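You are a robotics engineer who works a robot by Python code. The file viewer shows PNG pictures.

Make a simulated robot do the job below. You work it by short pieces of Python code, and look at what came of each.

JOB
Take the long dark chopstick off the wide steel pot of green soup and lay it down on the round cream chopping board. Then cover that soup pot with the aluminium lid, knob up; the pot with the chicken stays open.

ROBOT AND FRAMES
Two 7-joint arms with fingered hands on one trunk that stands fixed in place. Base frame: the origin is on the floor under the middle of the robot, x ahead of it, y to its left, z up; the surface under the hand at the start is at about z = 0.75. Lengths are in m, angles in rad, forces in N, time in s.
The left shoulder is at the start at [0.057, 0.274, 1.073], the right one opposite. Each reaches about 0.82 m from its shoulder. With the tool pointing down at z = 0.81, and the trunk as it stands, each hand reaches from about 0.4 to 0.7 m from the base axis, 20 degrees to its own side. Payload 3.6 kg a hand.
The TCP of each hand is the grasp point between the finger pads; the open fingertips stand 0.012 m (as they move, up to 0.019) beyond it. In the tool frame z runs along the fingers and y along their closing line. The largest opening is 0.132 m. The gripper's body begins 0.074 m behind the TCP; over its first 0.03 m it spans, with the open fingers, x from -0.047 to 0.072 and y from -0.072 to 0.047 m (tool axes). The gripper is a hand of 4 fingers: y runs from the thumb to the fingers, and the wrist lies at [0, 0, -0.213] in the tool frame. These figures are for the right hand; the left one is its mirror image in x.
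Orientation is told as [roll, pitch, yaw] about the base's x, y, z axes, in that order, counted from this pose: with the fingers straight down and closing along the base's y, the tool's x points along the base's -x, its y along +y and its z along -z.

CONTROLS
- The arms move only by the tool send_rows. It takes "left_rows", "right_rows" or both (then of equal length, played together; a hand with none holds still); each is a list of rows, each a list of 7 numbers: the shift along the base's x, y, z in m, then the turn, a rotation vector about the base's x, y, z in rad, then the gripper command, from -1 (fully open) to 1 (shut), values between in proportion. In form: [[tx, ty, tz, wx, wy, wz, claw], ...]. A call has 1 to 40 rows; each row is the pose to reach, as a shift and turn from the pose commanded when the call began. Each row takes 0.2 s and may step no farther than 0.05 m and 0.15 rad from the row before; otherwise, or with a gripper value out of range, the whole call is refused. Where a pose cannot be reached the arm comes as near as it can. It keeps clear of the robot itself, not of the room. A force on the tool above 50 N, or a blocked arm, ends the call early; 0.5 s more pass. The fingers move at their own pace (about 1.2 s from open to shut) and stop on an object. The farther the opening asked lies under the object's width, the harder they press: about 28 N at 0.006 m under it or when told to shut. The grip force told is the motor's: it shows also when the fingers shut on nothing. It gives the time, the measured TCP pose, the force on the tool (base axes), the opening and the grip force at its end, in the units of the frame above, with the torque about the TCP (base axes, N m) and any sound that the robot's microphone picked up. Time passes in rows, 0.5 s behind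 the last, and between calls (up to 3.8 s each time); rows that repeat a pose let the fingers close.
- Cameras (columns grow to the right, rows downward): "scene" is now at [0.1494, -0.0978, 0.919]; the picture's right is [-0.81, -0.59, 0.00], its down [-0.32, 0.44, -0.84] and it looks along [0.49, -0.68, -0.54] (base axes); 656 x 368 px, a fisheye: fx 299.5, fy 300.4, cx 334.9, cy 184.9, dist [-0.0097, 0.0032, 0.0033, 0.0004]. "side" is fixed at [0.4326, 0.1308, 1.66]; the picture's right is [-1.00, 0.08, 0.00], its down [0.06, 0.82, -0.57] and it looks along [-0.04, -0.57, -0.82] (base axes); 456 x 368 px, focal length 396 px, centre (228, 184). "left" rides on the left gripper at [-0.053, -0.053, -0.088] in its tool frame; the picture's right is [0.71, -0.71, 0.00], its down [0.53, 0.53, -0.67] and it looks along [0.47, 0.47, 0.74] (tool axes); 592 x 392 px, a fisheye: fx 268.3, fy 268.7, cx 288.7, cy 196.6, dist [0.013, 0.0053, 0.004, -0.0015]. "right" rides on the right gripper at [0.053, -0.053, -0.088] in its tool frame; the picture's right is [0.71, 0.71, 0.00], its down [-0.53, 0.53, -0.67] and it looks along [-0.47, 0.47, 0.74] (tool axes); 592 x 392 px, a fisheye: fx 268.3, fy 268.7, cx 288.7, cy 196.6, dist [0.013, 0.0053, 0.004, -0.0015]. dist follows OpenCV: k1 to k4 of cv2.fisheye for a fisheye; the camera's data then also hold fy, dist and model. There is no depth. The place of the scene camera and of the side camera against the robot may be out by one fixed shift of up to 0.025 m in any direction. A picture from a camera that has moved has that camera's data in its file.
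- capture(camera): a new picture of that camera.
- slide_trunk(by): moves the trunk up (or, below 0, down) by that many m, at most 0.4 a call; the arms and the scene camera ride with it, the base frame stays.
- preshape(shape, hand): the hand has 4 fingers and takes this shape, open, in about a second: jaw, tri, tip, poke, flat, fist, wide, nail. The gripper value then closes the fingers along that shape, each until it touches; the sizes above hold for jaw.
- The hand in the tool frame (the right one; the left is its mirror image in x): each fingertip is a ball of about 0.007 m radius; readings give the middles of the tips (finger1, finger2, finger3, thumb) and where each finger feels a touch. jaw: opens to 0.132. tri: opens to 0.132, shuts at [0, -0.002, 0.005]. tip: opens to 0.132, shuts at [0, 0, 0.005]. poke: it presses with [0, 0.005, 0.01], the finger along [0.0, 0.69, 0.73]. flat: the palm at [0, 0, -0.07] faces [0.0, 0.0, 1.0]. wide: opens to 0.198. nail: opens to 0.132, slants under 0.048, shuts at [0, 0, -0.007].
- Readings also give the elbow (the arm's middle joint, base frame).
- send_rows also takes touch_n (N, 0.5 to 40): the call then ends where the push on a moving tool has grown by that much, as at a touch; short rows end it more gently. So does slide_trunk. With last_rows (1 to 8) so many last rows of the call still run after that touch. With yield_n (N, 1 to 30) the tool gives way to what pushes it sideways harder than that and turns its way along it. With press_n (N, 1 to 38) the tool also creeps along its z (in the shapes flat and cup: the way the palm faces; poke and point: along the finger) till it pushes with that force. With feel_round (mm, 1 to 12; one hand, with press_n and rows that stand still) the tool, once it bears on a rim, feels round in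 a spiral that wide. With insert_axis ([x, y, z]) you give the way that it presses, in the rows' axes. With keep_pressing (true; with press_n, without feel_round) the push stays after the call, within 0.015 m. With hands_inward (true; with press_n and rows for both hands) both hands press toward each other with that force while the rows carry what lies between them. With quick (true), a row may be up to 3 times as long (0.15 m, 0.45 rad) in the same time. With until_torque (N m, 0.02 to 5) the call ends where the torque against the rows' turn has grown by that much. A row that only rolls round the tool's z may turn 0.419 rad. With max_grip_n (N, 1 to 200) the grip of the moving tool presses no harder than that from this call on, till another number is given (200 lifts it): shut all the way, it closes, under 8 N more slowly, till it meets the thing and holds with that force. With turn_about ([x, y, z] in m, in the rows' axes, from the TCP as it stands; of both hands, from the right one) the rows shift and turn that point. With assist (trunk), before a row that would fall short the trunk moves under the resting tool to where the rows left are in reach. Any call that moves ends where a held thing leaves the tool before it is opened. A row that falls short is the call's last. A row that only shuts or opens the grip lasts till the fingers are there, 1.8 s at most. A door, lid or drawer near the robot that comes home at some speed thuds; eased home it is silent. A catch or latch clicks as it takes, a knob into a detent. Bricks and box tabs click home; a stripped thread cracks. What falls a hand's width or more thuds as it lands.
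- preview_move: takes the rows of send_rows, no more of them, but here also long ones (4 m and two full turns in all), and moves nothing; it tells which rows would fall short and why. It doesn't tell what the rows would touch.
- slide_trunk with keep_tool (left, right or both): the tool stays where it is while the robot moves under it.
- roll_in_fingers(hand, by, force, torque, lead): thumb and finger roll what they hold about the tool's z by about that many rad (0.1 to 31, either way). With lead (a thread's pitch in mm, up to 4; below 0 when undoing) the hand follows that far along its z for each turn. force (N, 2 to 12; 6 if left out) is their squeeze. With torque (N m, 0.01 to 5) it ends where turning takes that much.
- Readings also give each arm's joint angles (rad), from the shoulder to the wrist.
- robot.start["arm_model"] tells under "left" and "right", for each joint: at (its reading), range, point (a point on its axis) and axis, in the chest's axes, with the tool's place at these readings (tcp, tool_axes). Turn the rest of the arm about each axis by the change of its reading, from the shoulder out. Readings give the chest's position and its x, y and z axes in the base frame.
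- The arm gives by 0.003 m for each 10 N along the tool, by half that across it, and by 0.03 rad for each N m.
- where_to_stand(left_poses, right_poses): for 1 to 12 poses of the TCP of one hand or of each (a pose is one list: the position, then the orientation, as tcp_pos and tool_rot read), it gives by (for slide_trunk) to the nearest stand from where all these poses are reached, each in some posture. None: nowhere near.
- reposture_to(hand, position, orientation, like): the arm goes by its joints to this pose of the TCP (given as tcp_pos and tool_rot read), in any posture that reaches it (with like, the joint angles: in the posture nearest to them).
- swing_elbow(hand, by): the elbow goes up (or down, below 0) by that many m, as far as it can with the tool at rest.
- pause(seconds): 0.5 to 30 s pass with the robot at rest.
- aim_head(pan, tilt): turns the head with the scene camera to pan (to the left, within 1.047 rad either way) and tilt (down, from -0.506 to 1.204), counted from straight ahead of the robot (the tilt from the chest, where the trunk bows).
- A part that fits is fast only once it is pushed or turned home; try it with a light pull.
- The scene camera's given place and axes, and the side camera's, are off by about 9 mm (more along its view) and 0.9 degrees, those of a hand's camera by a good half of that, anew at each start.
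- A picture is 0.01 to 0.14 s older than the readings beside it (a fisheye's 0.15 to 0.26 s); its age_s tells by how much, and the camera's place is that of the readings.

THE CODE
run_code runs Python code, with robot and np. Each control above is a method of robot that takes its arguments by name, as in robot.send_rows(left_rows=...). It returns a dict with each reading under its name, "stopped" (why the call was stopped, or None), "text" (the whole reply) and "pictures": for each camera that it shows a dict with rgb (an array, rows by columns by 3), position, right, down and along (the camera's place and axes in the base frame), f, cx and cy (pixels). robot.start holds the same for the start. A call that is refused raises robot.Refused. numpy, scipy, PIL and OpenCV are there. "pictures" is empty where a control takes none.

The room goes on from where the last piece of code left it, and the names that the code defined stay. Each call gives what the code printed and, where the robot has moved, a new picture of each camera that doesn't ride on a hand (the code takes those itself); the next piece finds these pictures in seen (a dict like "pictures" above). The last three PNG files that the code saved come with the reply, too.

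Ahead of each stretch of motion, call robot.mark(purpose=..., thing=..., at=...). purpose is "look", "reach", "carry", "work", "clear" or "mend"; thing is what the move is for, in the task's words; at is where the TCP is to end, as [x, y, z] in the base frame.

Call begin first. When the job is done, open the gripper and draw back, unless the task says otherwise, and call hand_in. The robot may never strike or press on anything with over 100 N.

Request:
begin()

```text
The code runs in /workdir/runs/start0.
clock: 0.0
left_tcp_pos: [0.4509, -0.0048, 1.0733]
left_tool_rot: [0.0, 0.002, 0.0]
left_ft_force: [-0.3, -0.7, -0.2]
left_torque: [0.03, 0.0, -0.01]
left_finger_gap: 0.1318
left_grip_force: 0.1
left_shape: jaw
left_fingertips: [[-0.0729, -0.0003, 0.0054], [0.0, 0.0725, 0.0048], [0.0728, 0.0007, 0.0046], [0.0004, -0.0728, 0.0052]]
left_joint angles: [1.993, 0.431, -1.086, 1.199, -1.295, 1.89, -0.291]
left_elbow: [0.3454, 0.2481, 1.1868]
right_tcp_pos: [0.2919, -0.3653, 1.0633]
right_tool_rot: [-0.002, -0.001, 0.0]
right_ft_force: [-0.2, 0.4, 0.3]
right_torque: [-0.01, -0.02, 0.03]
right_finger_gap: 0.1316
right_grip_force: 0.1
right_shape: jaw
right_fingertips: [[0.0723, 0.0006, 0.0052], [-0.0004, 0.0722, 0.0048], [-0.0716, 0.0003, 0.0043], [0.0001, -0.0734, 0.0048]]
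right_joint angles: [1.173, 1.67, -0.316, 2.168, -0.941, 2.012, 2.597]
right_elbow: [0.1376, -0.57, 1.1399]
trunk travel left (down, up): [-0.325, 0.351]
chest position: [0.0176, -0.0002, 1.0476]
chest axes: [[0.9969, 0.0002, -0.0787], [-0.0002, 1.0, 0.0001], [0.0787, 0.0, 0.9969]]
head pan, tilt: [-0.942, 0.572]
at 0 s; pictures: scene, side
```

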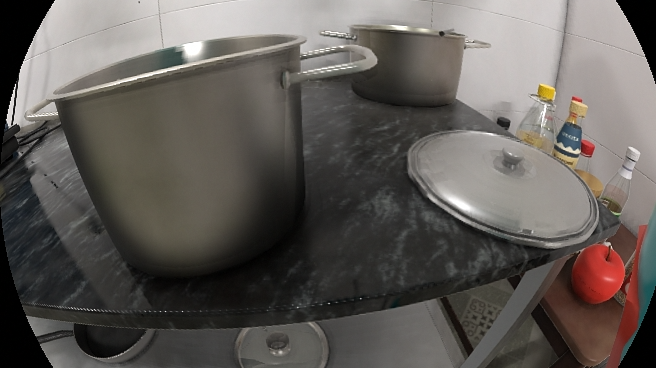

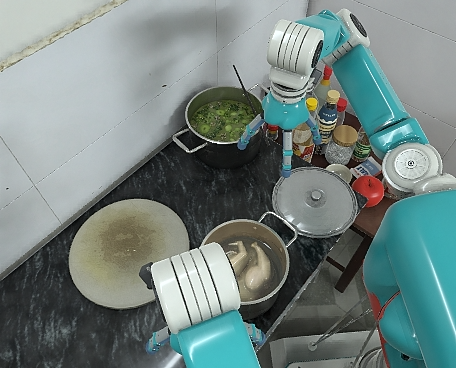

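```python
from PIL import Image
import cv2, os, json
print(os.getcwd())
print({k:v for k,v in robot.start.items() if k not in('pictures','text')})
P0={}
for c in ['scene','side','left','right']:
    r=robot.capture(camera=c)
    p=r['pictures'][c]; P0[c]=p
    print(c,{k:(v if k!='rgb' else v.shape) for k,v in p.items()})
def save(p,name,s=2,box=None):
    im=Image.fromarray(np.asarray(p['rgb'] if isinstance(p,dict) else p).astype(np.uint8))
    if box: im=im.crop(box)
    im=im.resize((int(im.width*s),int(im.height*s)),Image.BICUBIC); im.save(name)
save(P0['side'],'side0.png',3)
save(P0['left'],'left0.png',2)
save(P0['right'],'right0.png',2)
```

```text
/workdir/runs/start0
{'stopped': None, 'clock': 0.0, 'left_tcp_pos': [0.4509, -0.0048, 1.0733], 'left_tool_rot': [0.0, 0.002, 0.0], 'left_ft_force': [-0.3, -0.7, -0.2], 'left_torque': [0.03, 0.0, -0.01], 'left_finger_gap': 0.1318, 'left_grip_force': 0.1, 'left_shape': 'jaw', 'left_fingertips': [[-0.0729, -0.0003, 0.0054], [0.0, 0.0725, 0.0048], [0.0728, 0.0007, 0.0046], [0.0004, -0.0728, 0.0052]], 'left_joint angles': [1.993, 0.431, -1.086, 1.199, -1.295, 1.89, -0.291], 'left_elbow': [0.3454, 0.2481, 1.1868], 'right_tcp_pos': [0.2919, -0.3653, 1.0633], 'right_tool_rot': [-0.002, -0.001, 0.0], 'right_ft_force': [-0.2, 0.4, 0.3], 'right_torque': [-0.01, -0.02, 0.03], 'right_finger_gap': 0.1316, 'right_grip_force': 0.1, 'right_shape': 'jaw', 'right_fingertips': [[0.0723, 0.0006, 0.0052], [-0.0004, 0.0722, 0.0048], [-0.0716, 0.0003, 0.0043], [0.0001, -0.0734, 0.0048]], 'right_joint angles': [1.173, 1.67, -0.316, 2.168, -0.941, 2.012, 2.597], 'right_elbow': [0.1376, -0.57, 1.1399], 'trunk travel left (down, up)': [-0.325, 0.351], 'chest position': [0.0176, -0.0002, 1.0476], 'chest axes': [[0.9969, 0.0002, -0.0787], [-0.0002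, 1.0, 0.0001], [0.0787, 0.0, 0.9969]], 'head pan, tilt': [-0.942, 0.572], 'arm_model': {'left': {'at': [1.99334, 0.43162, -1.08559, 1.19956, -1.29434, 1.89037, -0.29234], 'range': [[-1.15192, 2.96706], [-0.40143, 2.56563], [-2.56563, 2.56563], [0.03491, 2.51327], [-2.86234, 2.86234], [-2.00713, 2.00713], [-3.00197, 3.00197]], 'point': [[0.019, 0.2146, 0.0014], [0.0373, 0.2743, 0.0285], [0.1219, 0.2748, 0.0686], [0.3168, 0.2474, 0.1676], [0.3651, 0.1742, 0.2081], [0.4137, -0.0039, 0.2737], [0.4181, -0.0039, 0.2188]], 'axis': [[0.0002, -0.9554, -0.2955], [-0.4107, -0.2695, 0.871], [-0.9038, -0.0053, -0.4279], [0.4193, -0.2108, -0.8831], [-0.2481, 0.909, -0.3348], [0.9546, 0.2883, 0.0753], [-0.0787, 0.0, 0.9969]], 'slides': [False, False, False, False, False, False, False], 'tcp': [0.4305, -0.0039, 0.0614], 'tool_axes': [[-0.9969, -0.0002, -0.0787], [-0.0002, 1.0, 0.0], [0.0787, 0.0, -0.9969]]}, 'right': {'at': [1.17251, 1.67045, -0.31678, 2.16822, -0.94038, 2.01149, 2.59635], 'range': [[-1.15192, 2.96706], [-0.40143, 2.56563], [-2.56563, 2.56563], [0.03491, 2.51327], [-2.86234, 2.86234], [-2.00713, 2.00713], [-3.00197, 3.00197]], 'point': [[0.019, -0.2145, 0.0015], [0.0375, -0.2789, 0.0132], [0.0547, -0.3687, 0.0335], [0.1136, -0.5699, 0.1012], [0.1687, -0.5171, 0.1606], [0.2536, -0.3656, 0.2511], [0.2579, -0.3656, 0.1963]], 'axis': [[-0.0003, -0.9553, 0.2956], [-0.387, -0.2724, -0.8809], [0.1833, -0.959, 0.2161], [-0.7382, 0.0109, 0.6745], [0.4337, 0.7736, 0.4621], [-0.8525, 0.5183, -0.0675], [0.0788, -0.0002, -0.9969]], 'slides': [False, False, False, False, False, False, False], 'tcp': [0.2704, -0.3656, 0.0389], 'tool_axes': [[-0.9969, -0.0004, -0.0788], [-0.0003, 1.0, -0.0002], [0.0788, -0.0002, -0.9969]]}}}
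scene {'position': array([ 0.1494, -0.0978,  0.919 ]), 'right': array([-8.089e-01, -5.879e-01,  7.000e-04]), 'down': array([-0.3195,  0.4387, -0.8399]), 'along': array([ 0.4935, -0.6797, -0.5427]), 'f': 299.5, 'cx': 334.9, 'cy': 184.9, 'fy': 300.4, 'dist': array([-0.0097,  0.0032,  0.0033,  0.0004]), 'model': 'fisheye', 'age_s': 0.245, 'rgb': (368, 656, 3)}
side {'position': array([0.4326, 0.1308, 1.66  ]), 'right': array([-0.9969,  0.0785,  0.    ]), 'down': array([ 0.0643,  0.817 , -0.5731]), 'along': array([-0.045 , -0.5713, -0.8195]), 'f': 396.0, 'cx': 228.0, 'cy': 184.0, 'age_s': 0.035, 'rgb': (368, 456, 3)}
left {'position': array([ 0.5056, -0.0574,  1.1608]), 'right': array([-0.7074, -0.7068,  0.0009]), 'down': array([-0.5248,  0.5262,  0.6692]), 'along': array([-0.4734,  0.4729, -0.7432]), 'f': 268.3, 'cx': 288.7, 'cy': 196.6, 'fy': 268.7, 'dist': array([ 0.013 ,  0.0053,  0.004 , -0.0015]), 'model': 'fisheye', 'age_s': 0.227, 'rgb': (392, 592, 3)}
right {'position': array([ 0.2365, -0.4188,  1.1512]), 'right': array([-0.7072,  0.707 ,  0.0018]), 'down': array([0.5272, 0.5257, 0.6676]), 'along': array([ 0.4711,  0.473 , -0.7445]), 'f': 268.3, 'cx': 288.7, 'cy': 196.6, 'fy': 268.7, 'dist': array([ 0.013 ,  0.0053,  0.004 , -0.0015]), 'model': 'fisheye', 'age_s': 0.172, 'rgb': (392, 592, 3)}
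at 0 s; pictures: side0.png, left0.png, right0.png
```

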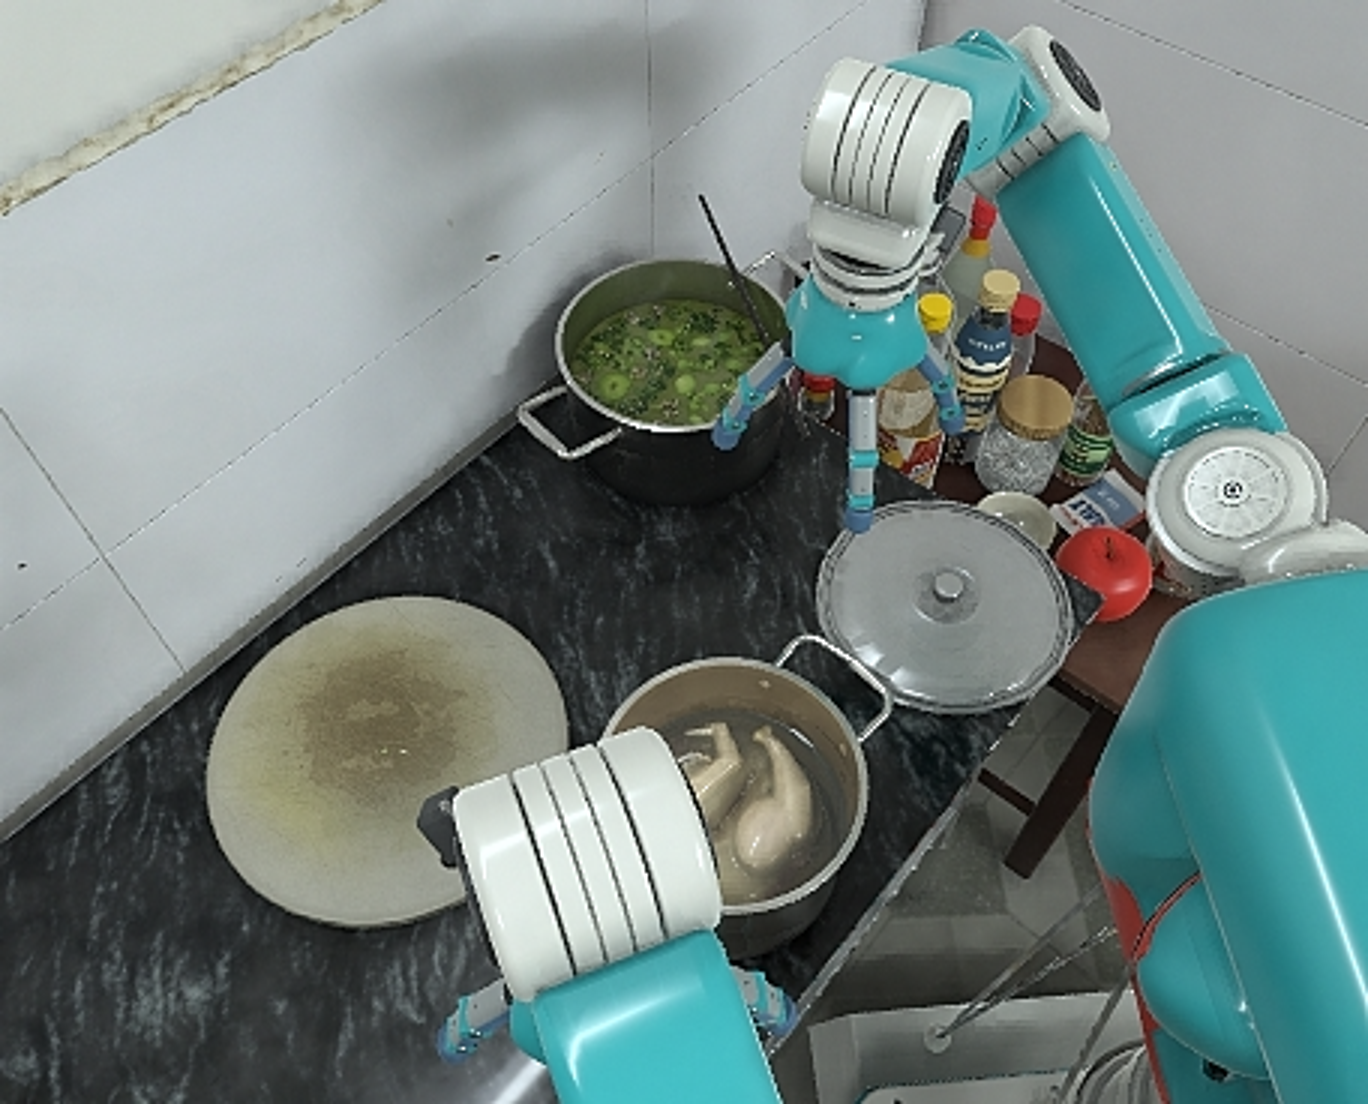

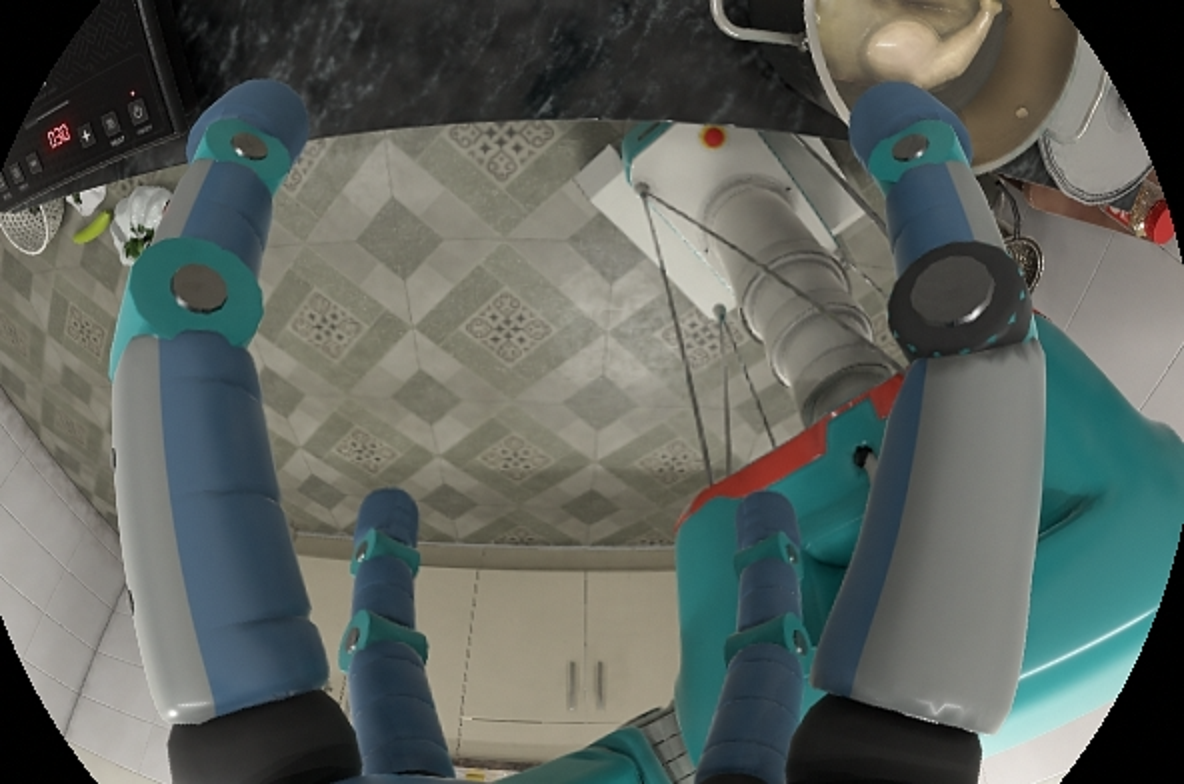

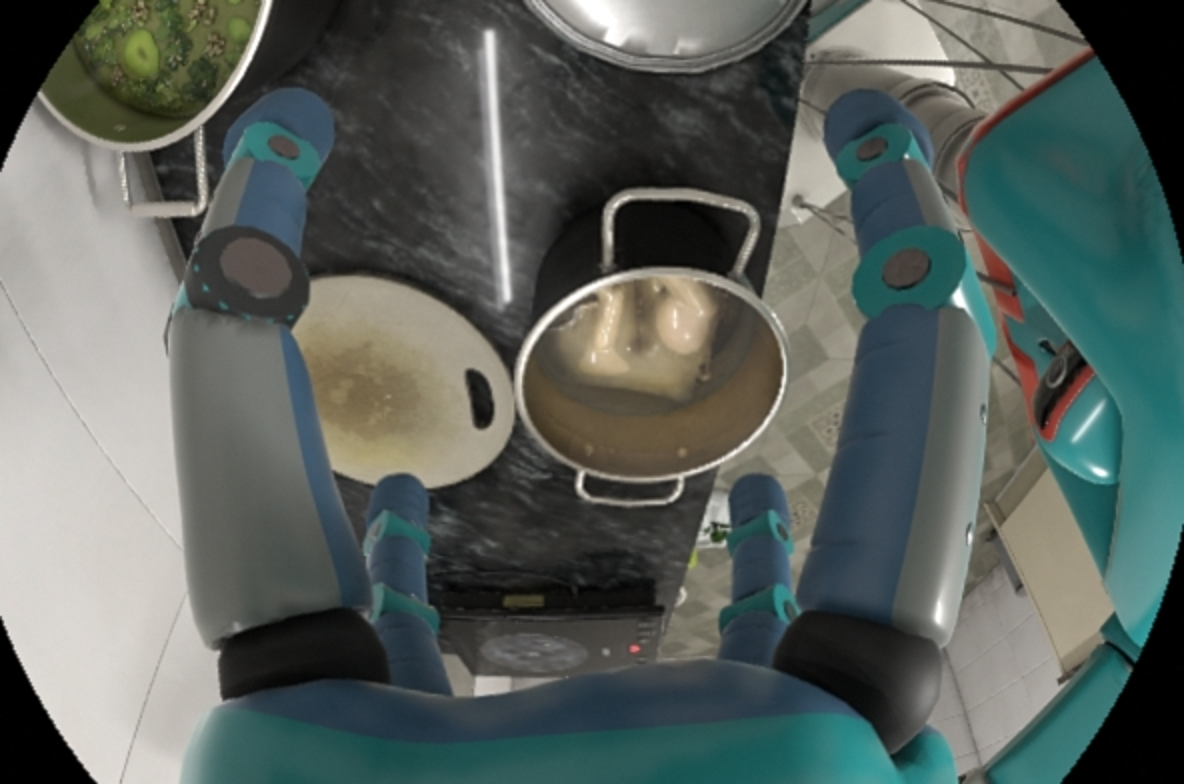

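```python
def ray(p,u,v):
    if p.get('model')=='fisheye':
        x=(u-p['cx'])/p['f']; y=(v-p['cy'])/p.get('fy',p['f'])
        td=np.hypot(x,y); k=p['dist']; t=td
        for _ in range(20):
            t=td/(1+k[0]*t**2+k[1]*t**4+k[2]*t**6+k[3]*t**8)
        s=np.sin(t)/td if td>1e-9 else 1
        d=np.array([x*s,y*s,np.cos(t)])
    else:
        d=np.array([(u-p['cx'])/p['f'],(v-p['cy'])/p['f'],1.]); d/=np.linalg.norm(d)
    R=np.array([p['right'],p['down'],p['along']]).T
    d=R@d
    return np.array(p['position']),d/np.linalg.norm(d)
def proj(p,X):
    X=np.atleast_2d(X); R=np.array([p['right'],p['down'],p['along']])
    c=(X-np.array(p['position']))@R.T
    if p.get('model')=='fisheye':
        r=np.hypot(c[:,0],c[:,1]); t=np.arctan2(r,c[:,2]); k=p['dist']
        td=t*(1+k[0]*t**2+k[1]*t**4+k[2]*t**6+k[3]*t**8)
        return np.c_[p['cx']+p['f']*td*c[:,0]/r,p['cy']+p['fy']*td*c[:,1]/r]
    return np.c_[p['cx']+p['f']*c[:,0]/c[:,2],p['cy']+p['f']*c[:,1]/c[:,2]]
def onz(p,u,v,z):
    o,d=ray(p,u,v); return o+d*(z-o[2])/d[2]
def tri(*obs):
    A=np.zeros((3,3));b=np.zeros(3);rs=[]
    for p,u,v in obs:
        o,d=ray(p,u,v); M=np.eye(3)-np.outer(d,d); A+=M;b+=M@o; rs.append((o,M))
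    X=np.linalg.solve(A,b)
    return X,[round(float(np.linalg.norm(M@(X-o))),4) for o,M in rs]
from PIL import ImageDraw
def zoom(p,name,box,s,pts=None,grid=10,gamma=1):
    a=np.asarray(p['rgb']).astype(float)/255
    im=Image.fromarray((255*a**gamma).astype(np.uint8)).crop(box)
    im=im.resize((int(im.width*s),int(im.height*s)),Image.BICUBIC)
    d=ImageDraw.Draw(im)
    if grid:
      for u in range((box[0]//grid+1)*grid,box[2],grid):
        x=(u+.5-box[0])*s; d.line([x,0,x,8],fill=(255,255,0)); d.text((x+2,8),str(u),fill=(255,255,0))
      for v in range((box[1]//grid+1)*grid,box[3],grid):
        y=(v+.5-box[1])*s; d.line([0,y,8,y],fill=(255,255,0)); d.text((10,y-4),str(v),fill=(255,255,0))
    if pts is not None:
        for u,v in pts:
            x=(u+.5-box[0])*s;y=(v+.5-box[1])*s; d.ellipse([x-1.5,y-1.5,x+1.5,y+1.5],fill=(255,0,0))
    im.save(name)
zoom(P0['side'],'a.png',(160,50,300,180),8)
zoom(P0['scene'],'b.png',(310,5,510,120),7)
zoom(P0['scene'],'c.png',(390,110,620,260),6)
```

```text
at 0 s; pictures: a.png, b.png, c.png
```

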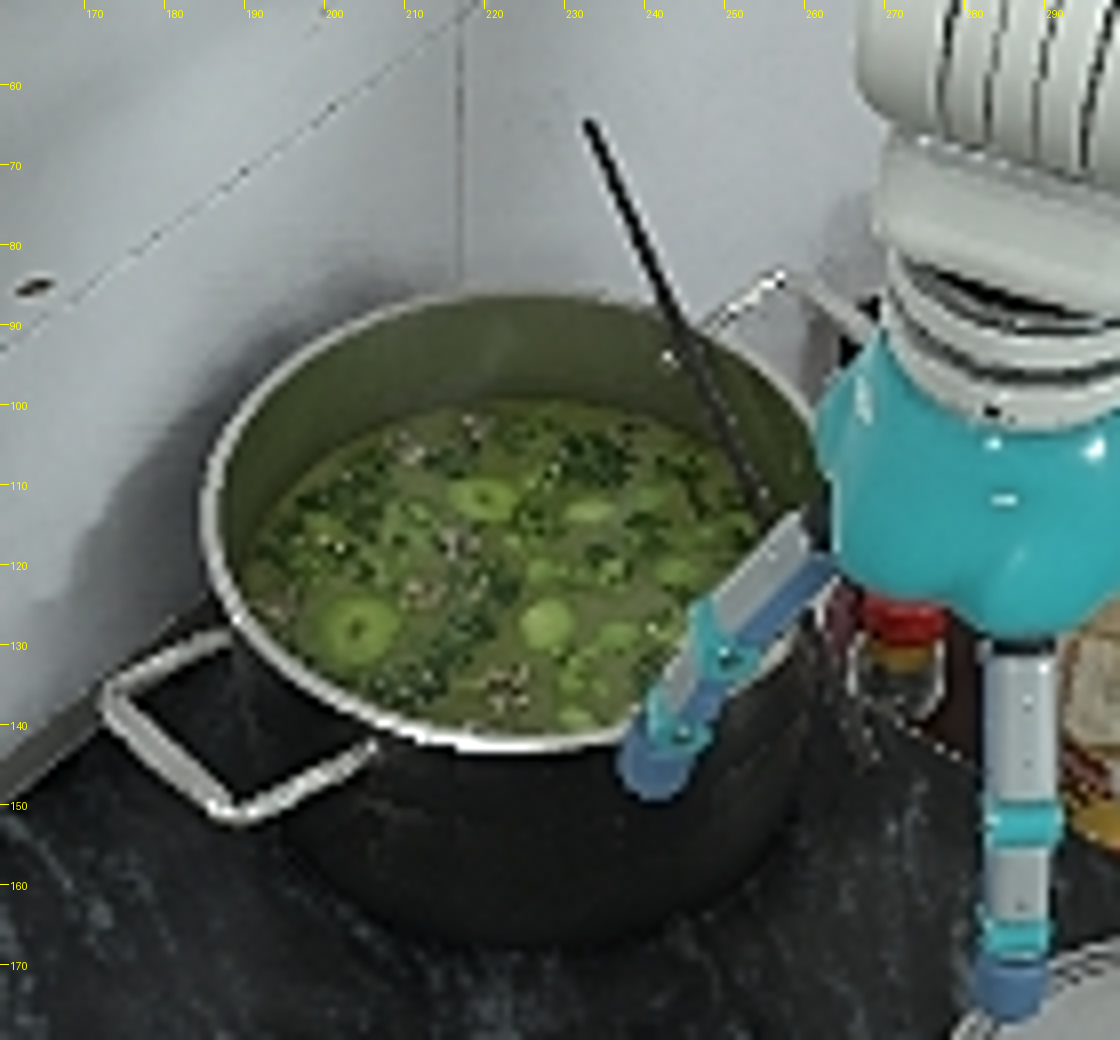

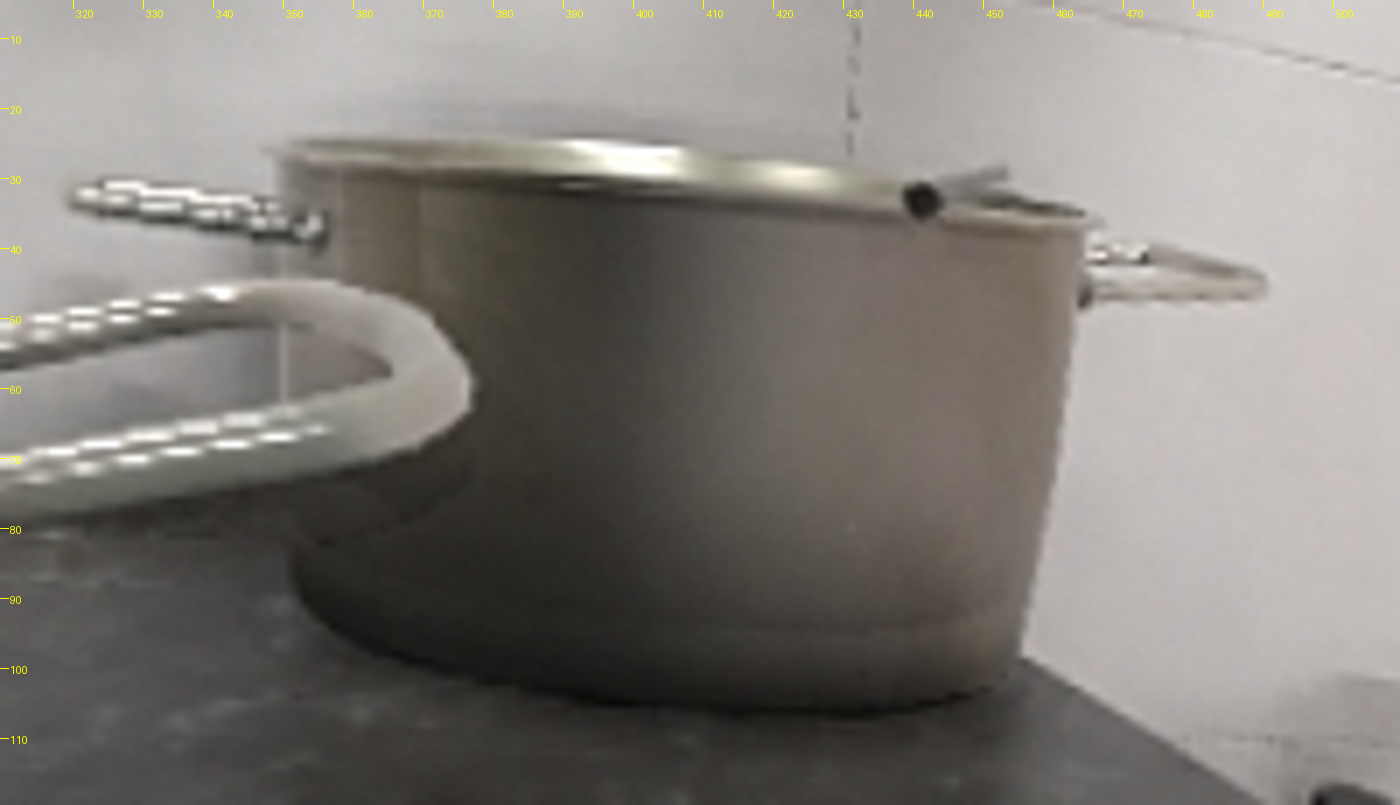

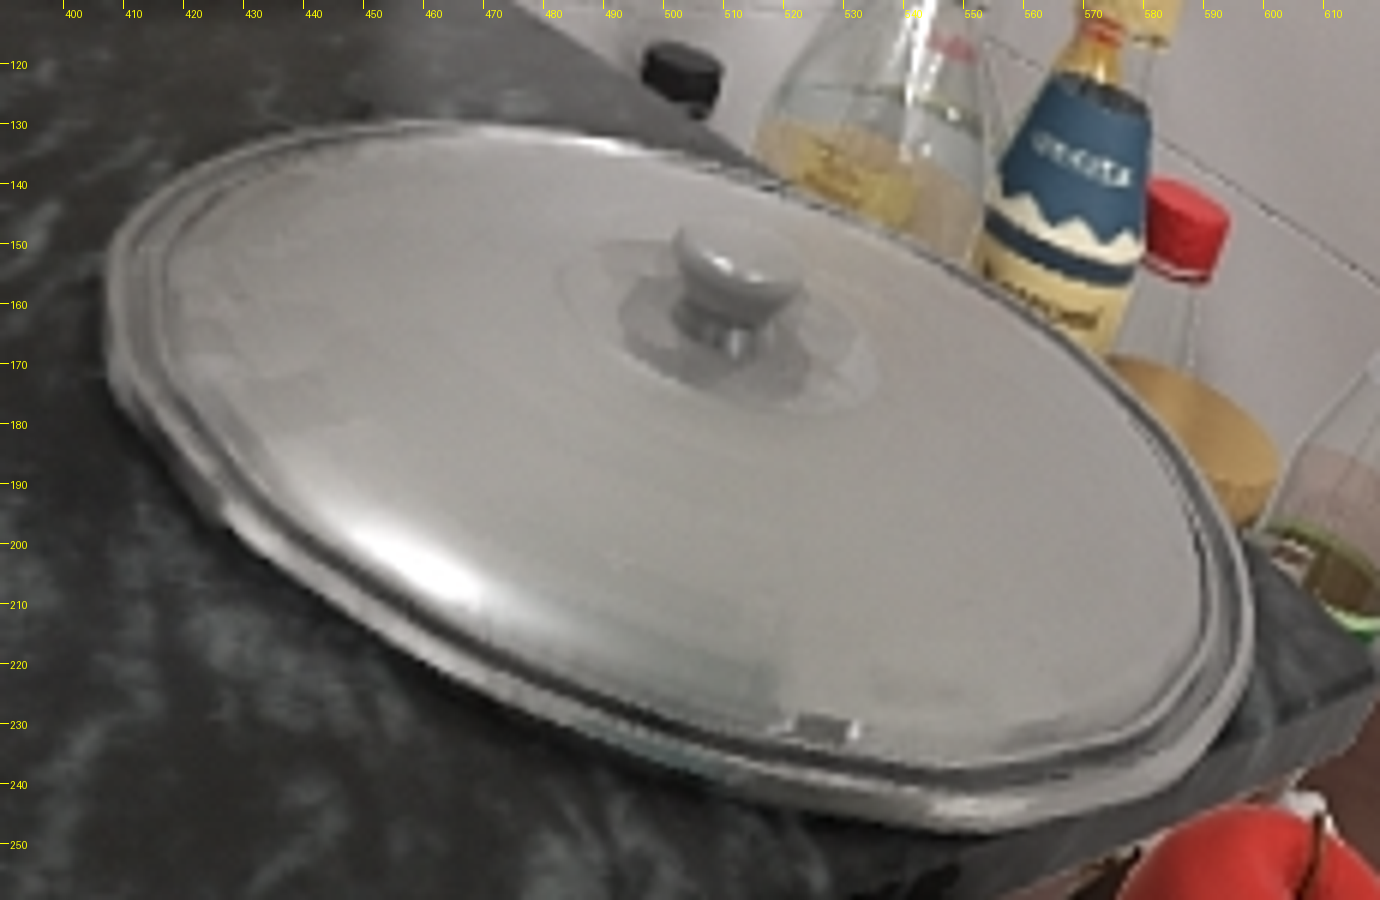

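```python
print(tri((P0['side'],233.2,64.8),(P0['scene'],452.5,29)))
print('knob',tri((P0['side'],316,194.5),(P0['scene'],512.5,151)))
zoom(P0['side'],'a.png',(260,155,380,250),10)
zoom(P0['right'],'b.png',(10,0,190,130),7)
zoom(P0['right'],'c.png',(130,0,420,260),4)
```

```text
(array([ 0.34006582, -0.82894166,  0.90023587]), [0.0017, 0.0017])
knob (array([ 0.15066153, -0.42525013,  0.79144519]), [0.0061, 0.0061])
at 0 s; pictures: a.png, b.png, c.png
```

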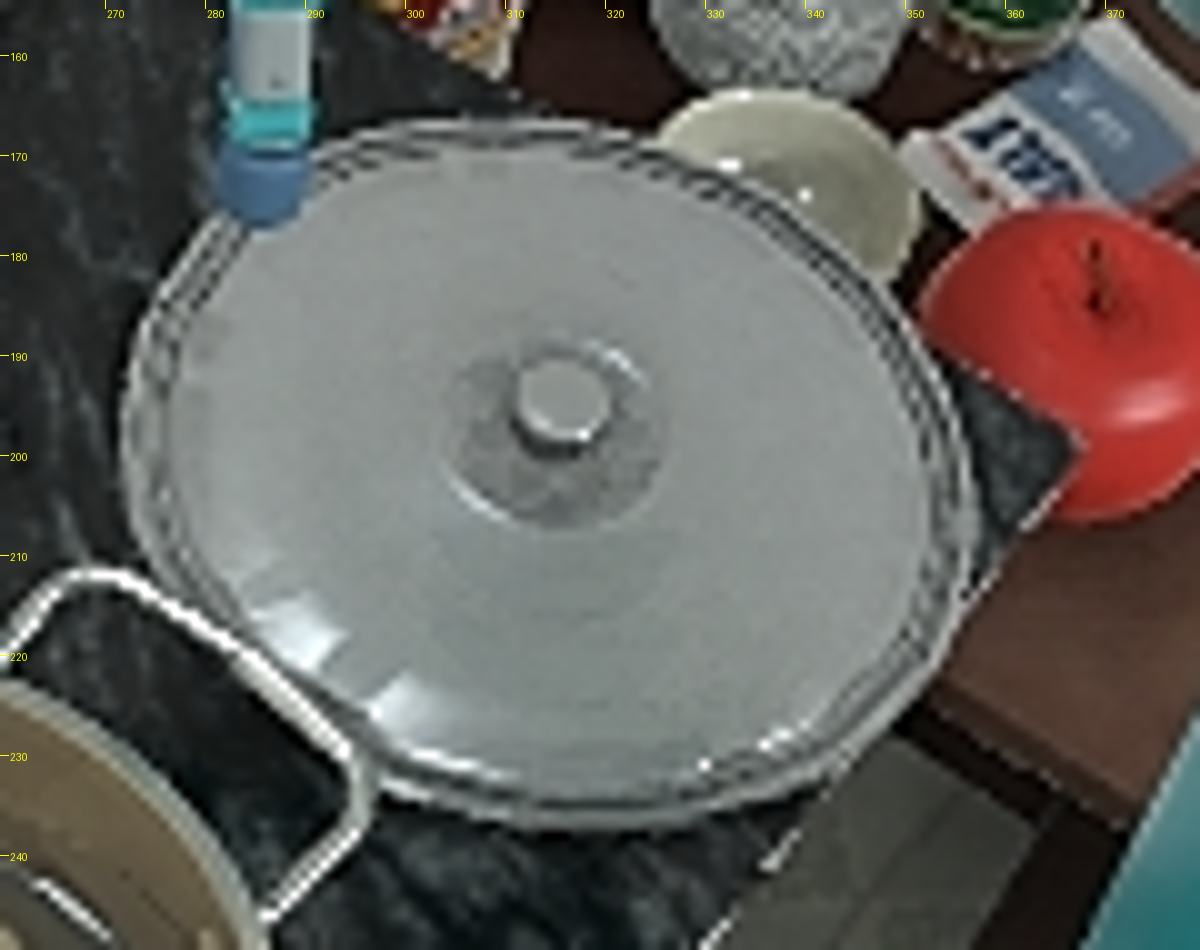

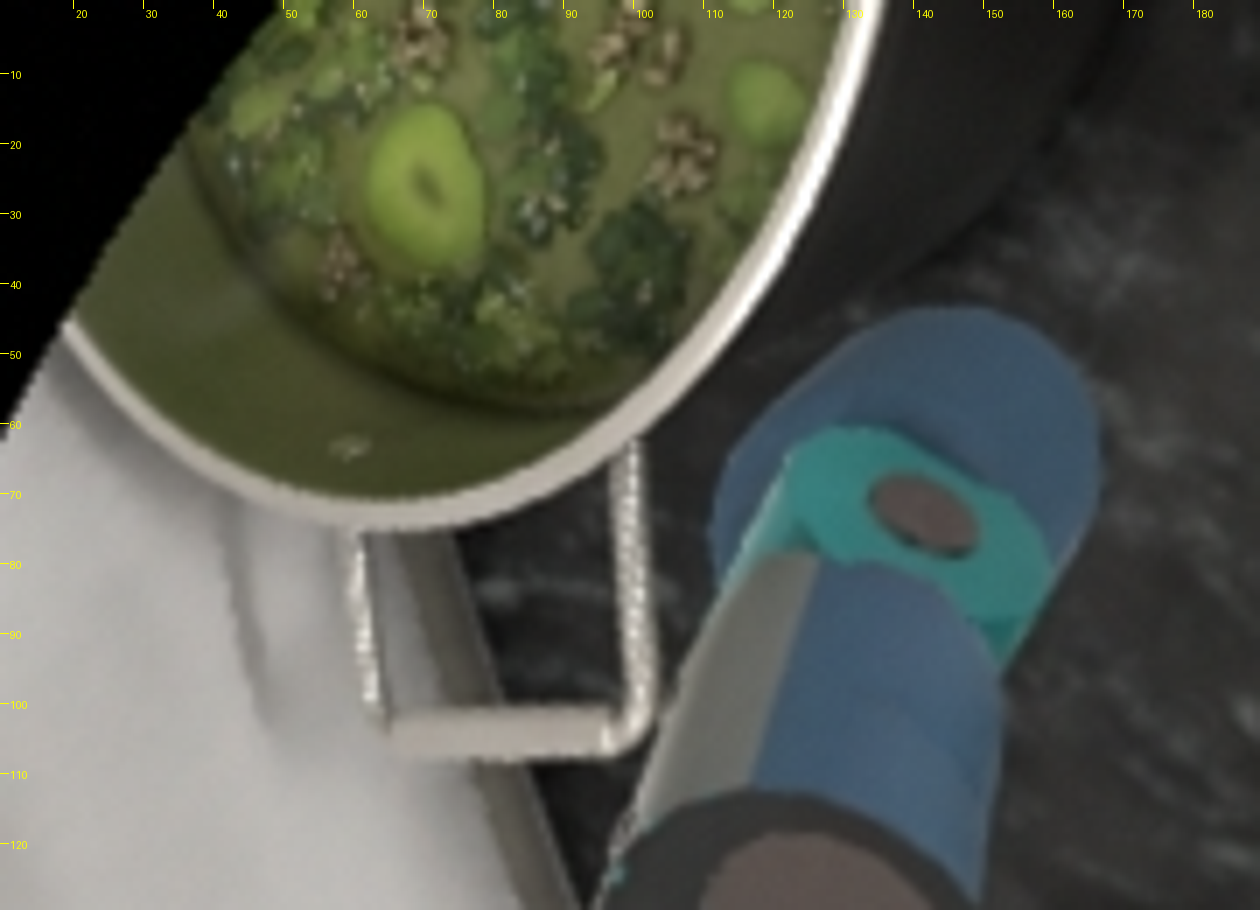

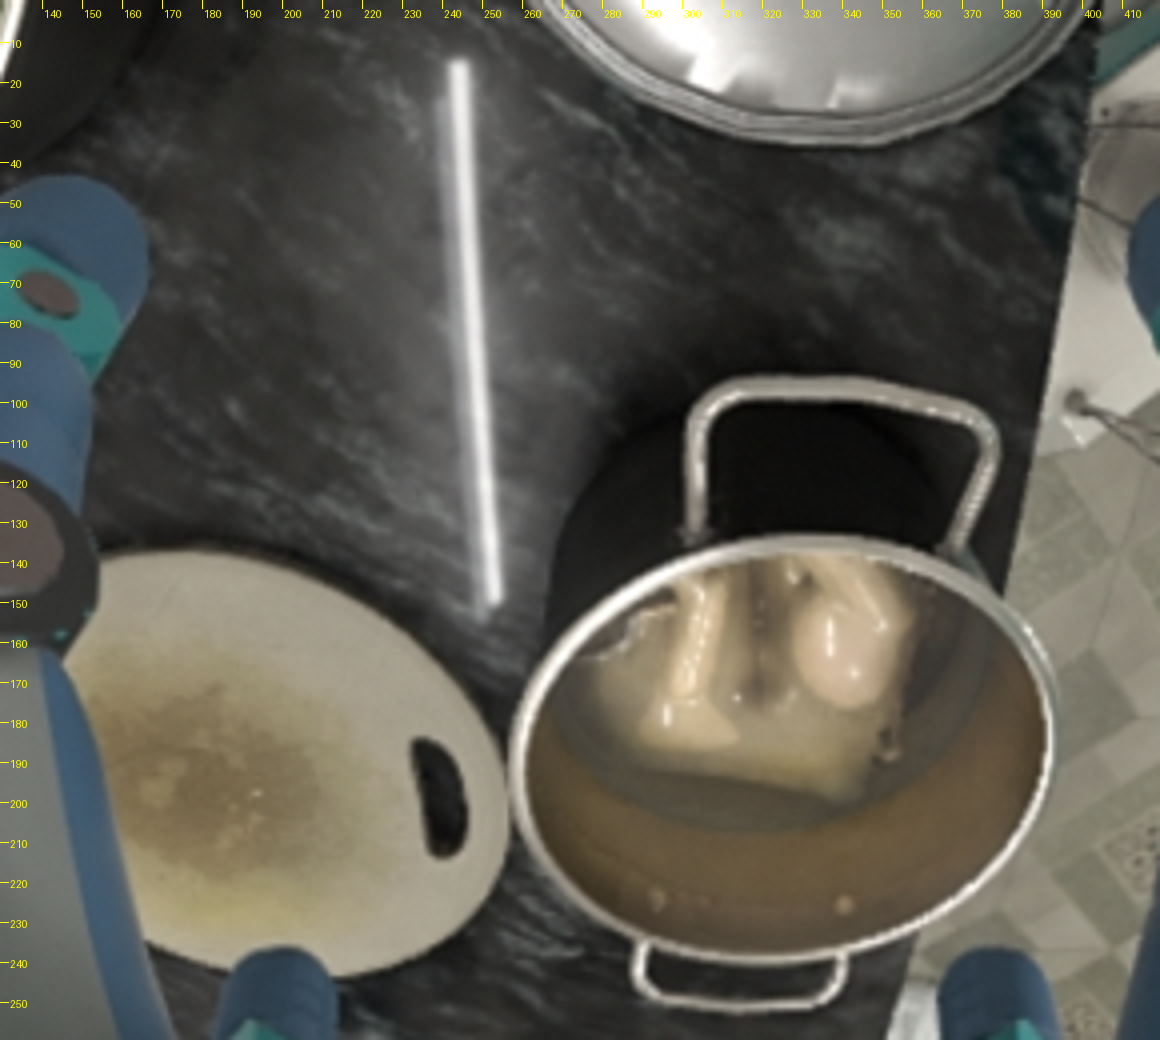

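```python
from scipy.spatial.transform import Rotation as Rot
from scipy.optimize import least_squares
R0=np.diag([-1.,1,-1])
def toolR(rpy): return Rot.from_euler('xyz',rpy).as_matrix()@R0
def tips(r,h): 
    return np.array(r[h+'_tcp_pos'])+np.array(r[h+'_fingertips'])@toolR(r[h+'_tool_rot']).T
tp=np.r_[tips(robot.start,'right'),tips(robot.start,'left')]
print(proj(P0['side'],tp).round(1))
print(proj(P0['right'],tp[:4]).round(1))
zoom(P0['side'],'a.png',(220,90,340,190),10,pts=proj(P0['side'],tp))
zoom(P0['side'],'b.png',(60,190,300,368),5,pts=proj(P0['side'],tp))
zoom(P0['scene'],'c.png',(20,10,400,300),3.5,grid=20)
```

```text
[[315.4 147. ]
 [284.9 178.4]
 [243.2 150.9]
 [273.9 121.7]
 [156.  350. ]
 [210.3 403.8]
 [258.7 342. ]
 [205.6 295.7]]
[[421.7  83. ]
 [370.3 252.2]
 [202.4 252.7]
 [146.6  81.7]]
at 0 s; pictures: a.png, b.png, c.png
```

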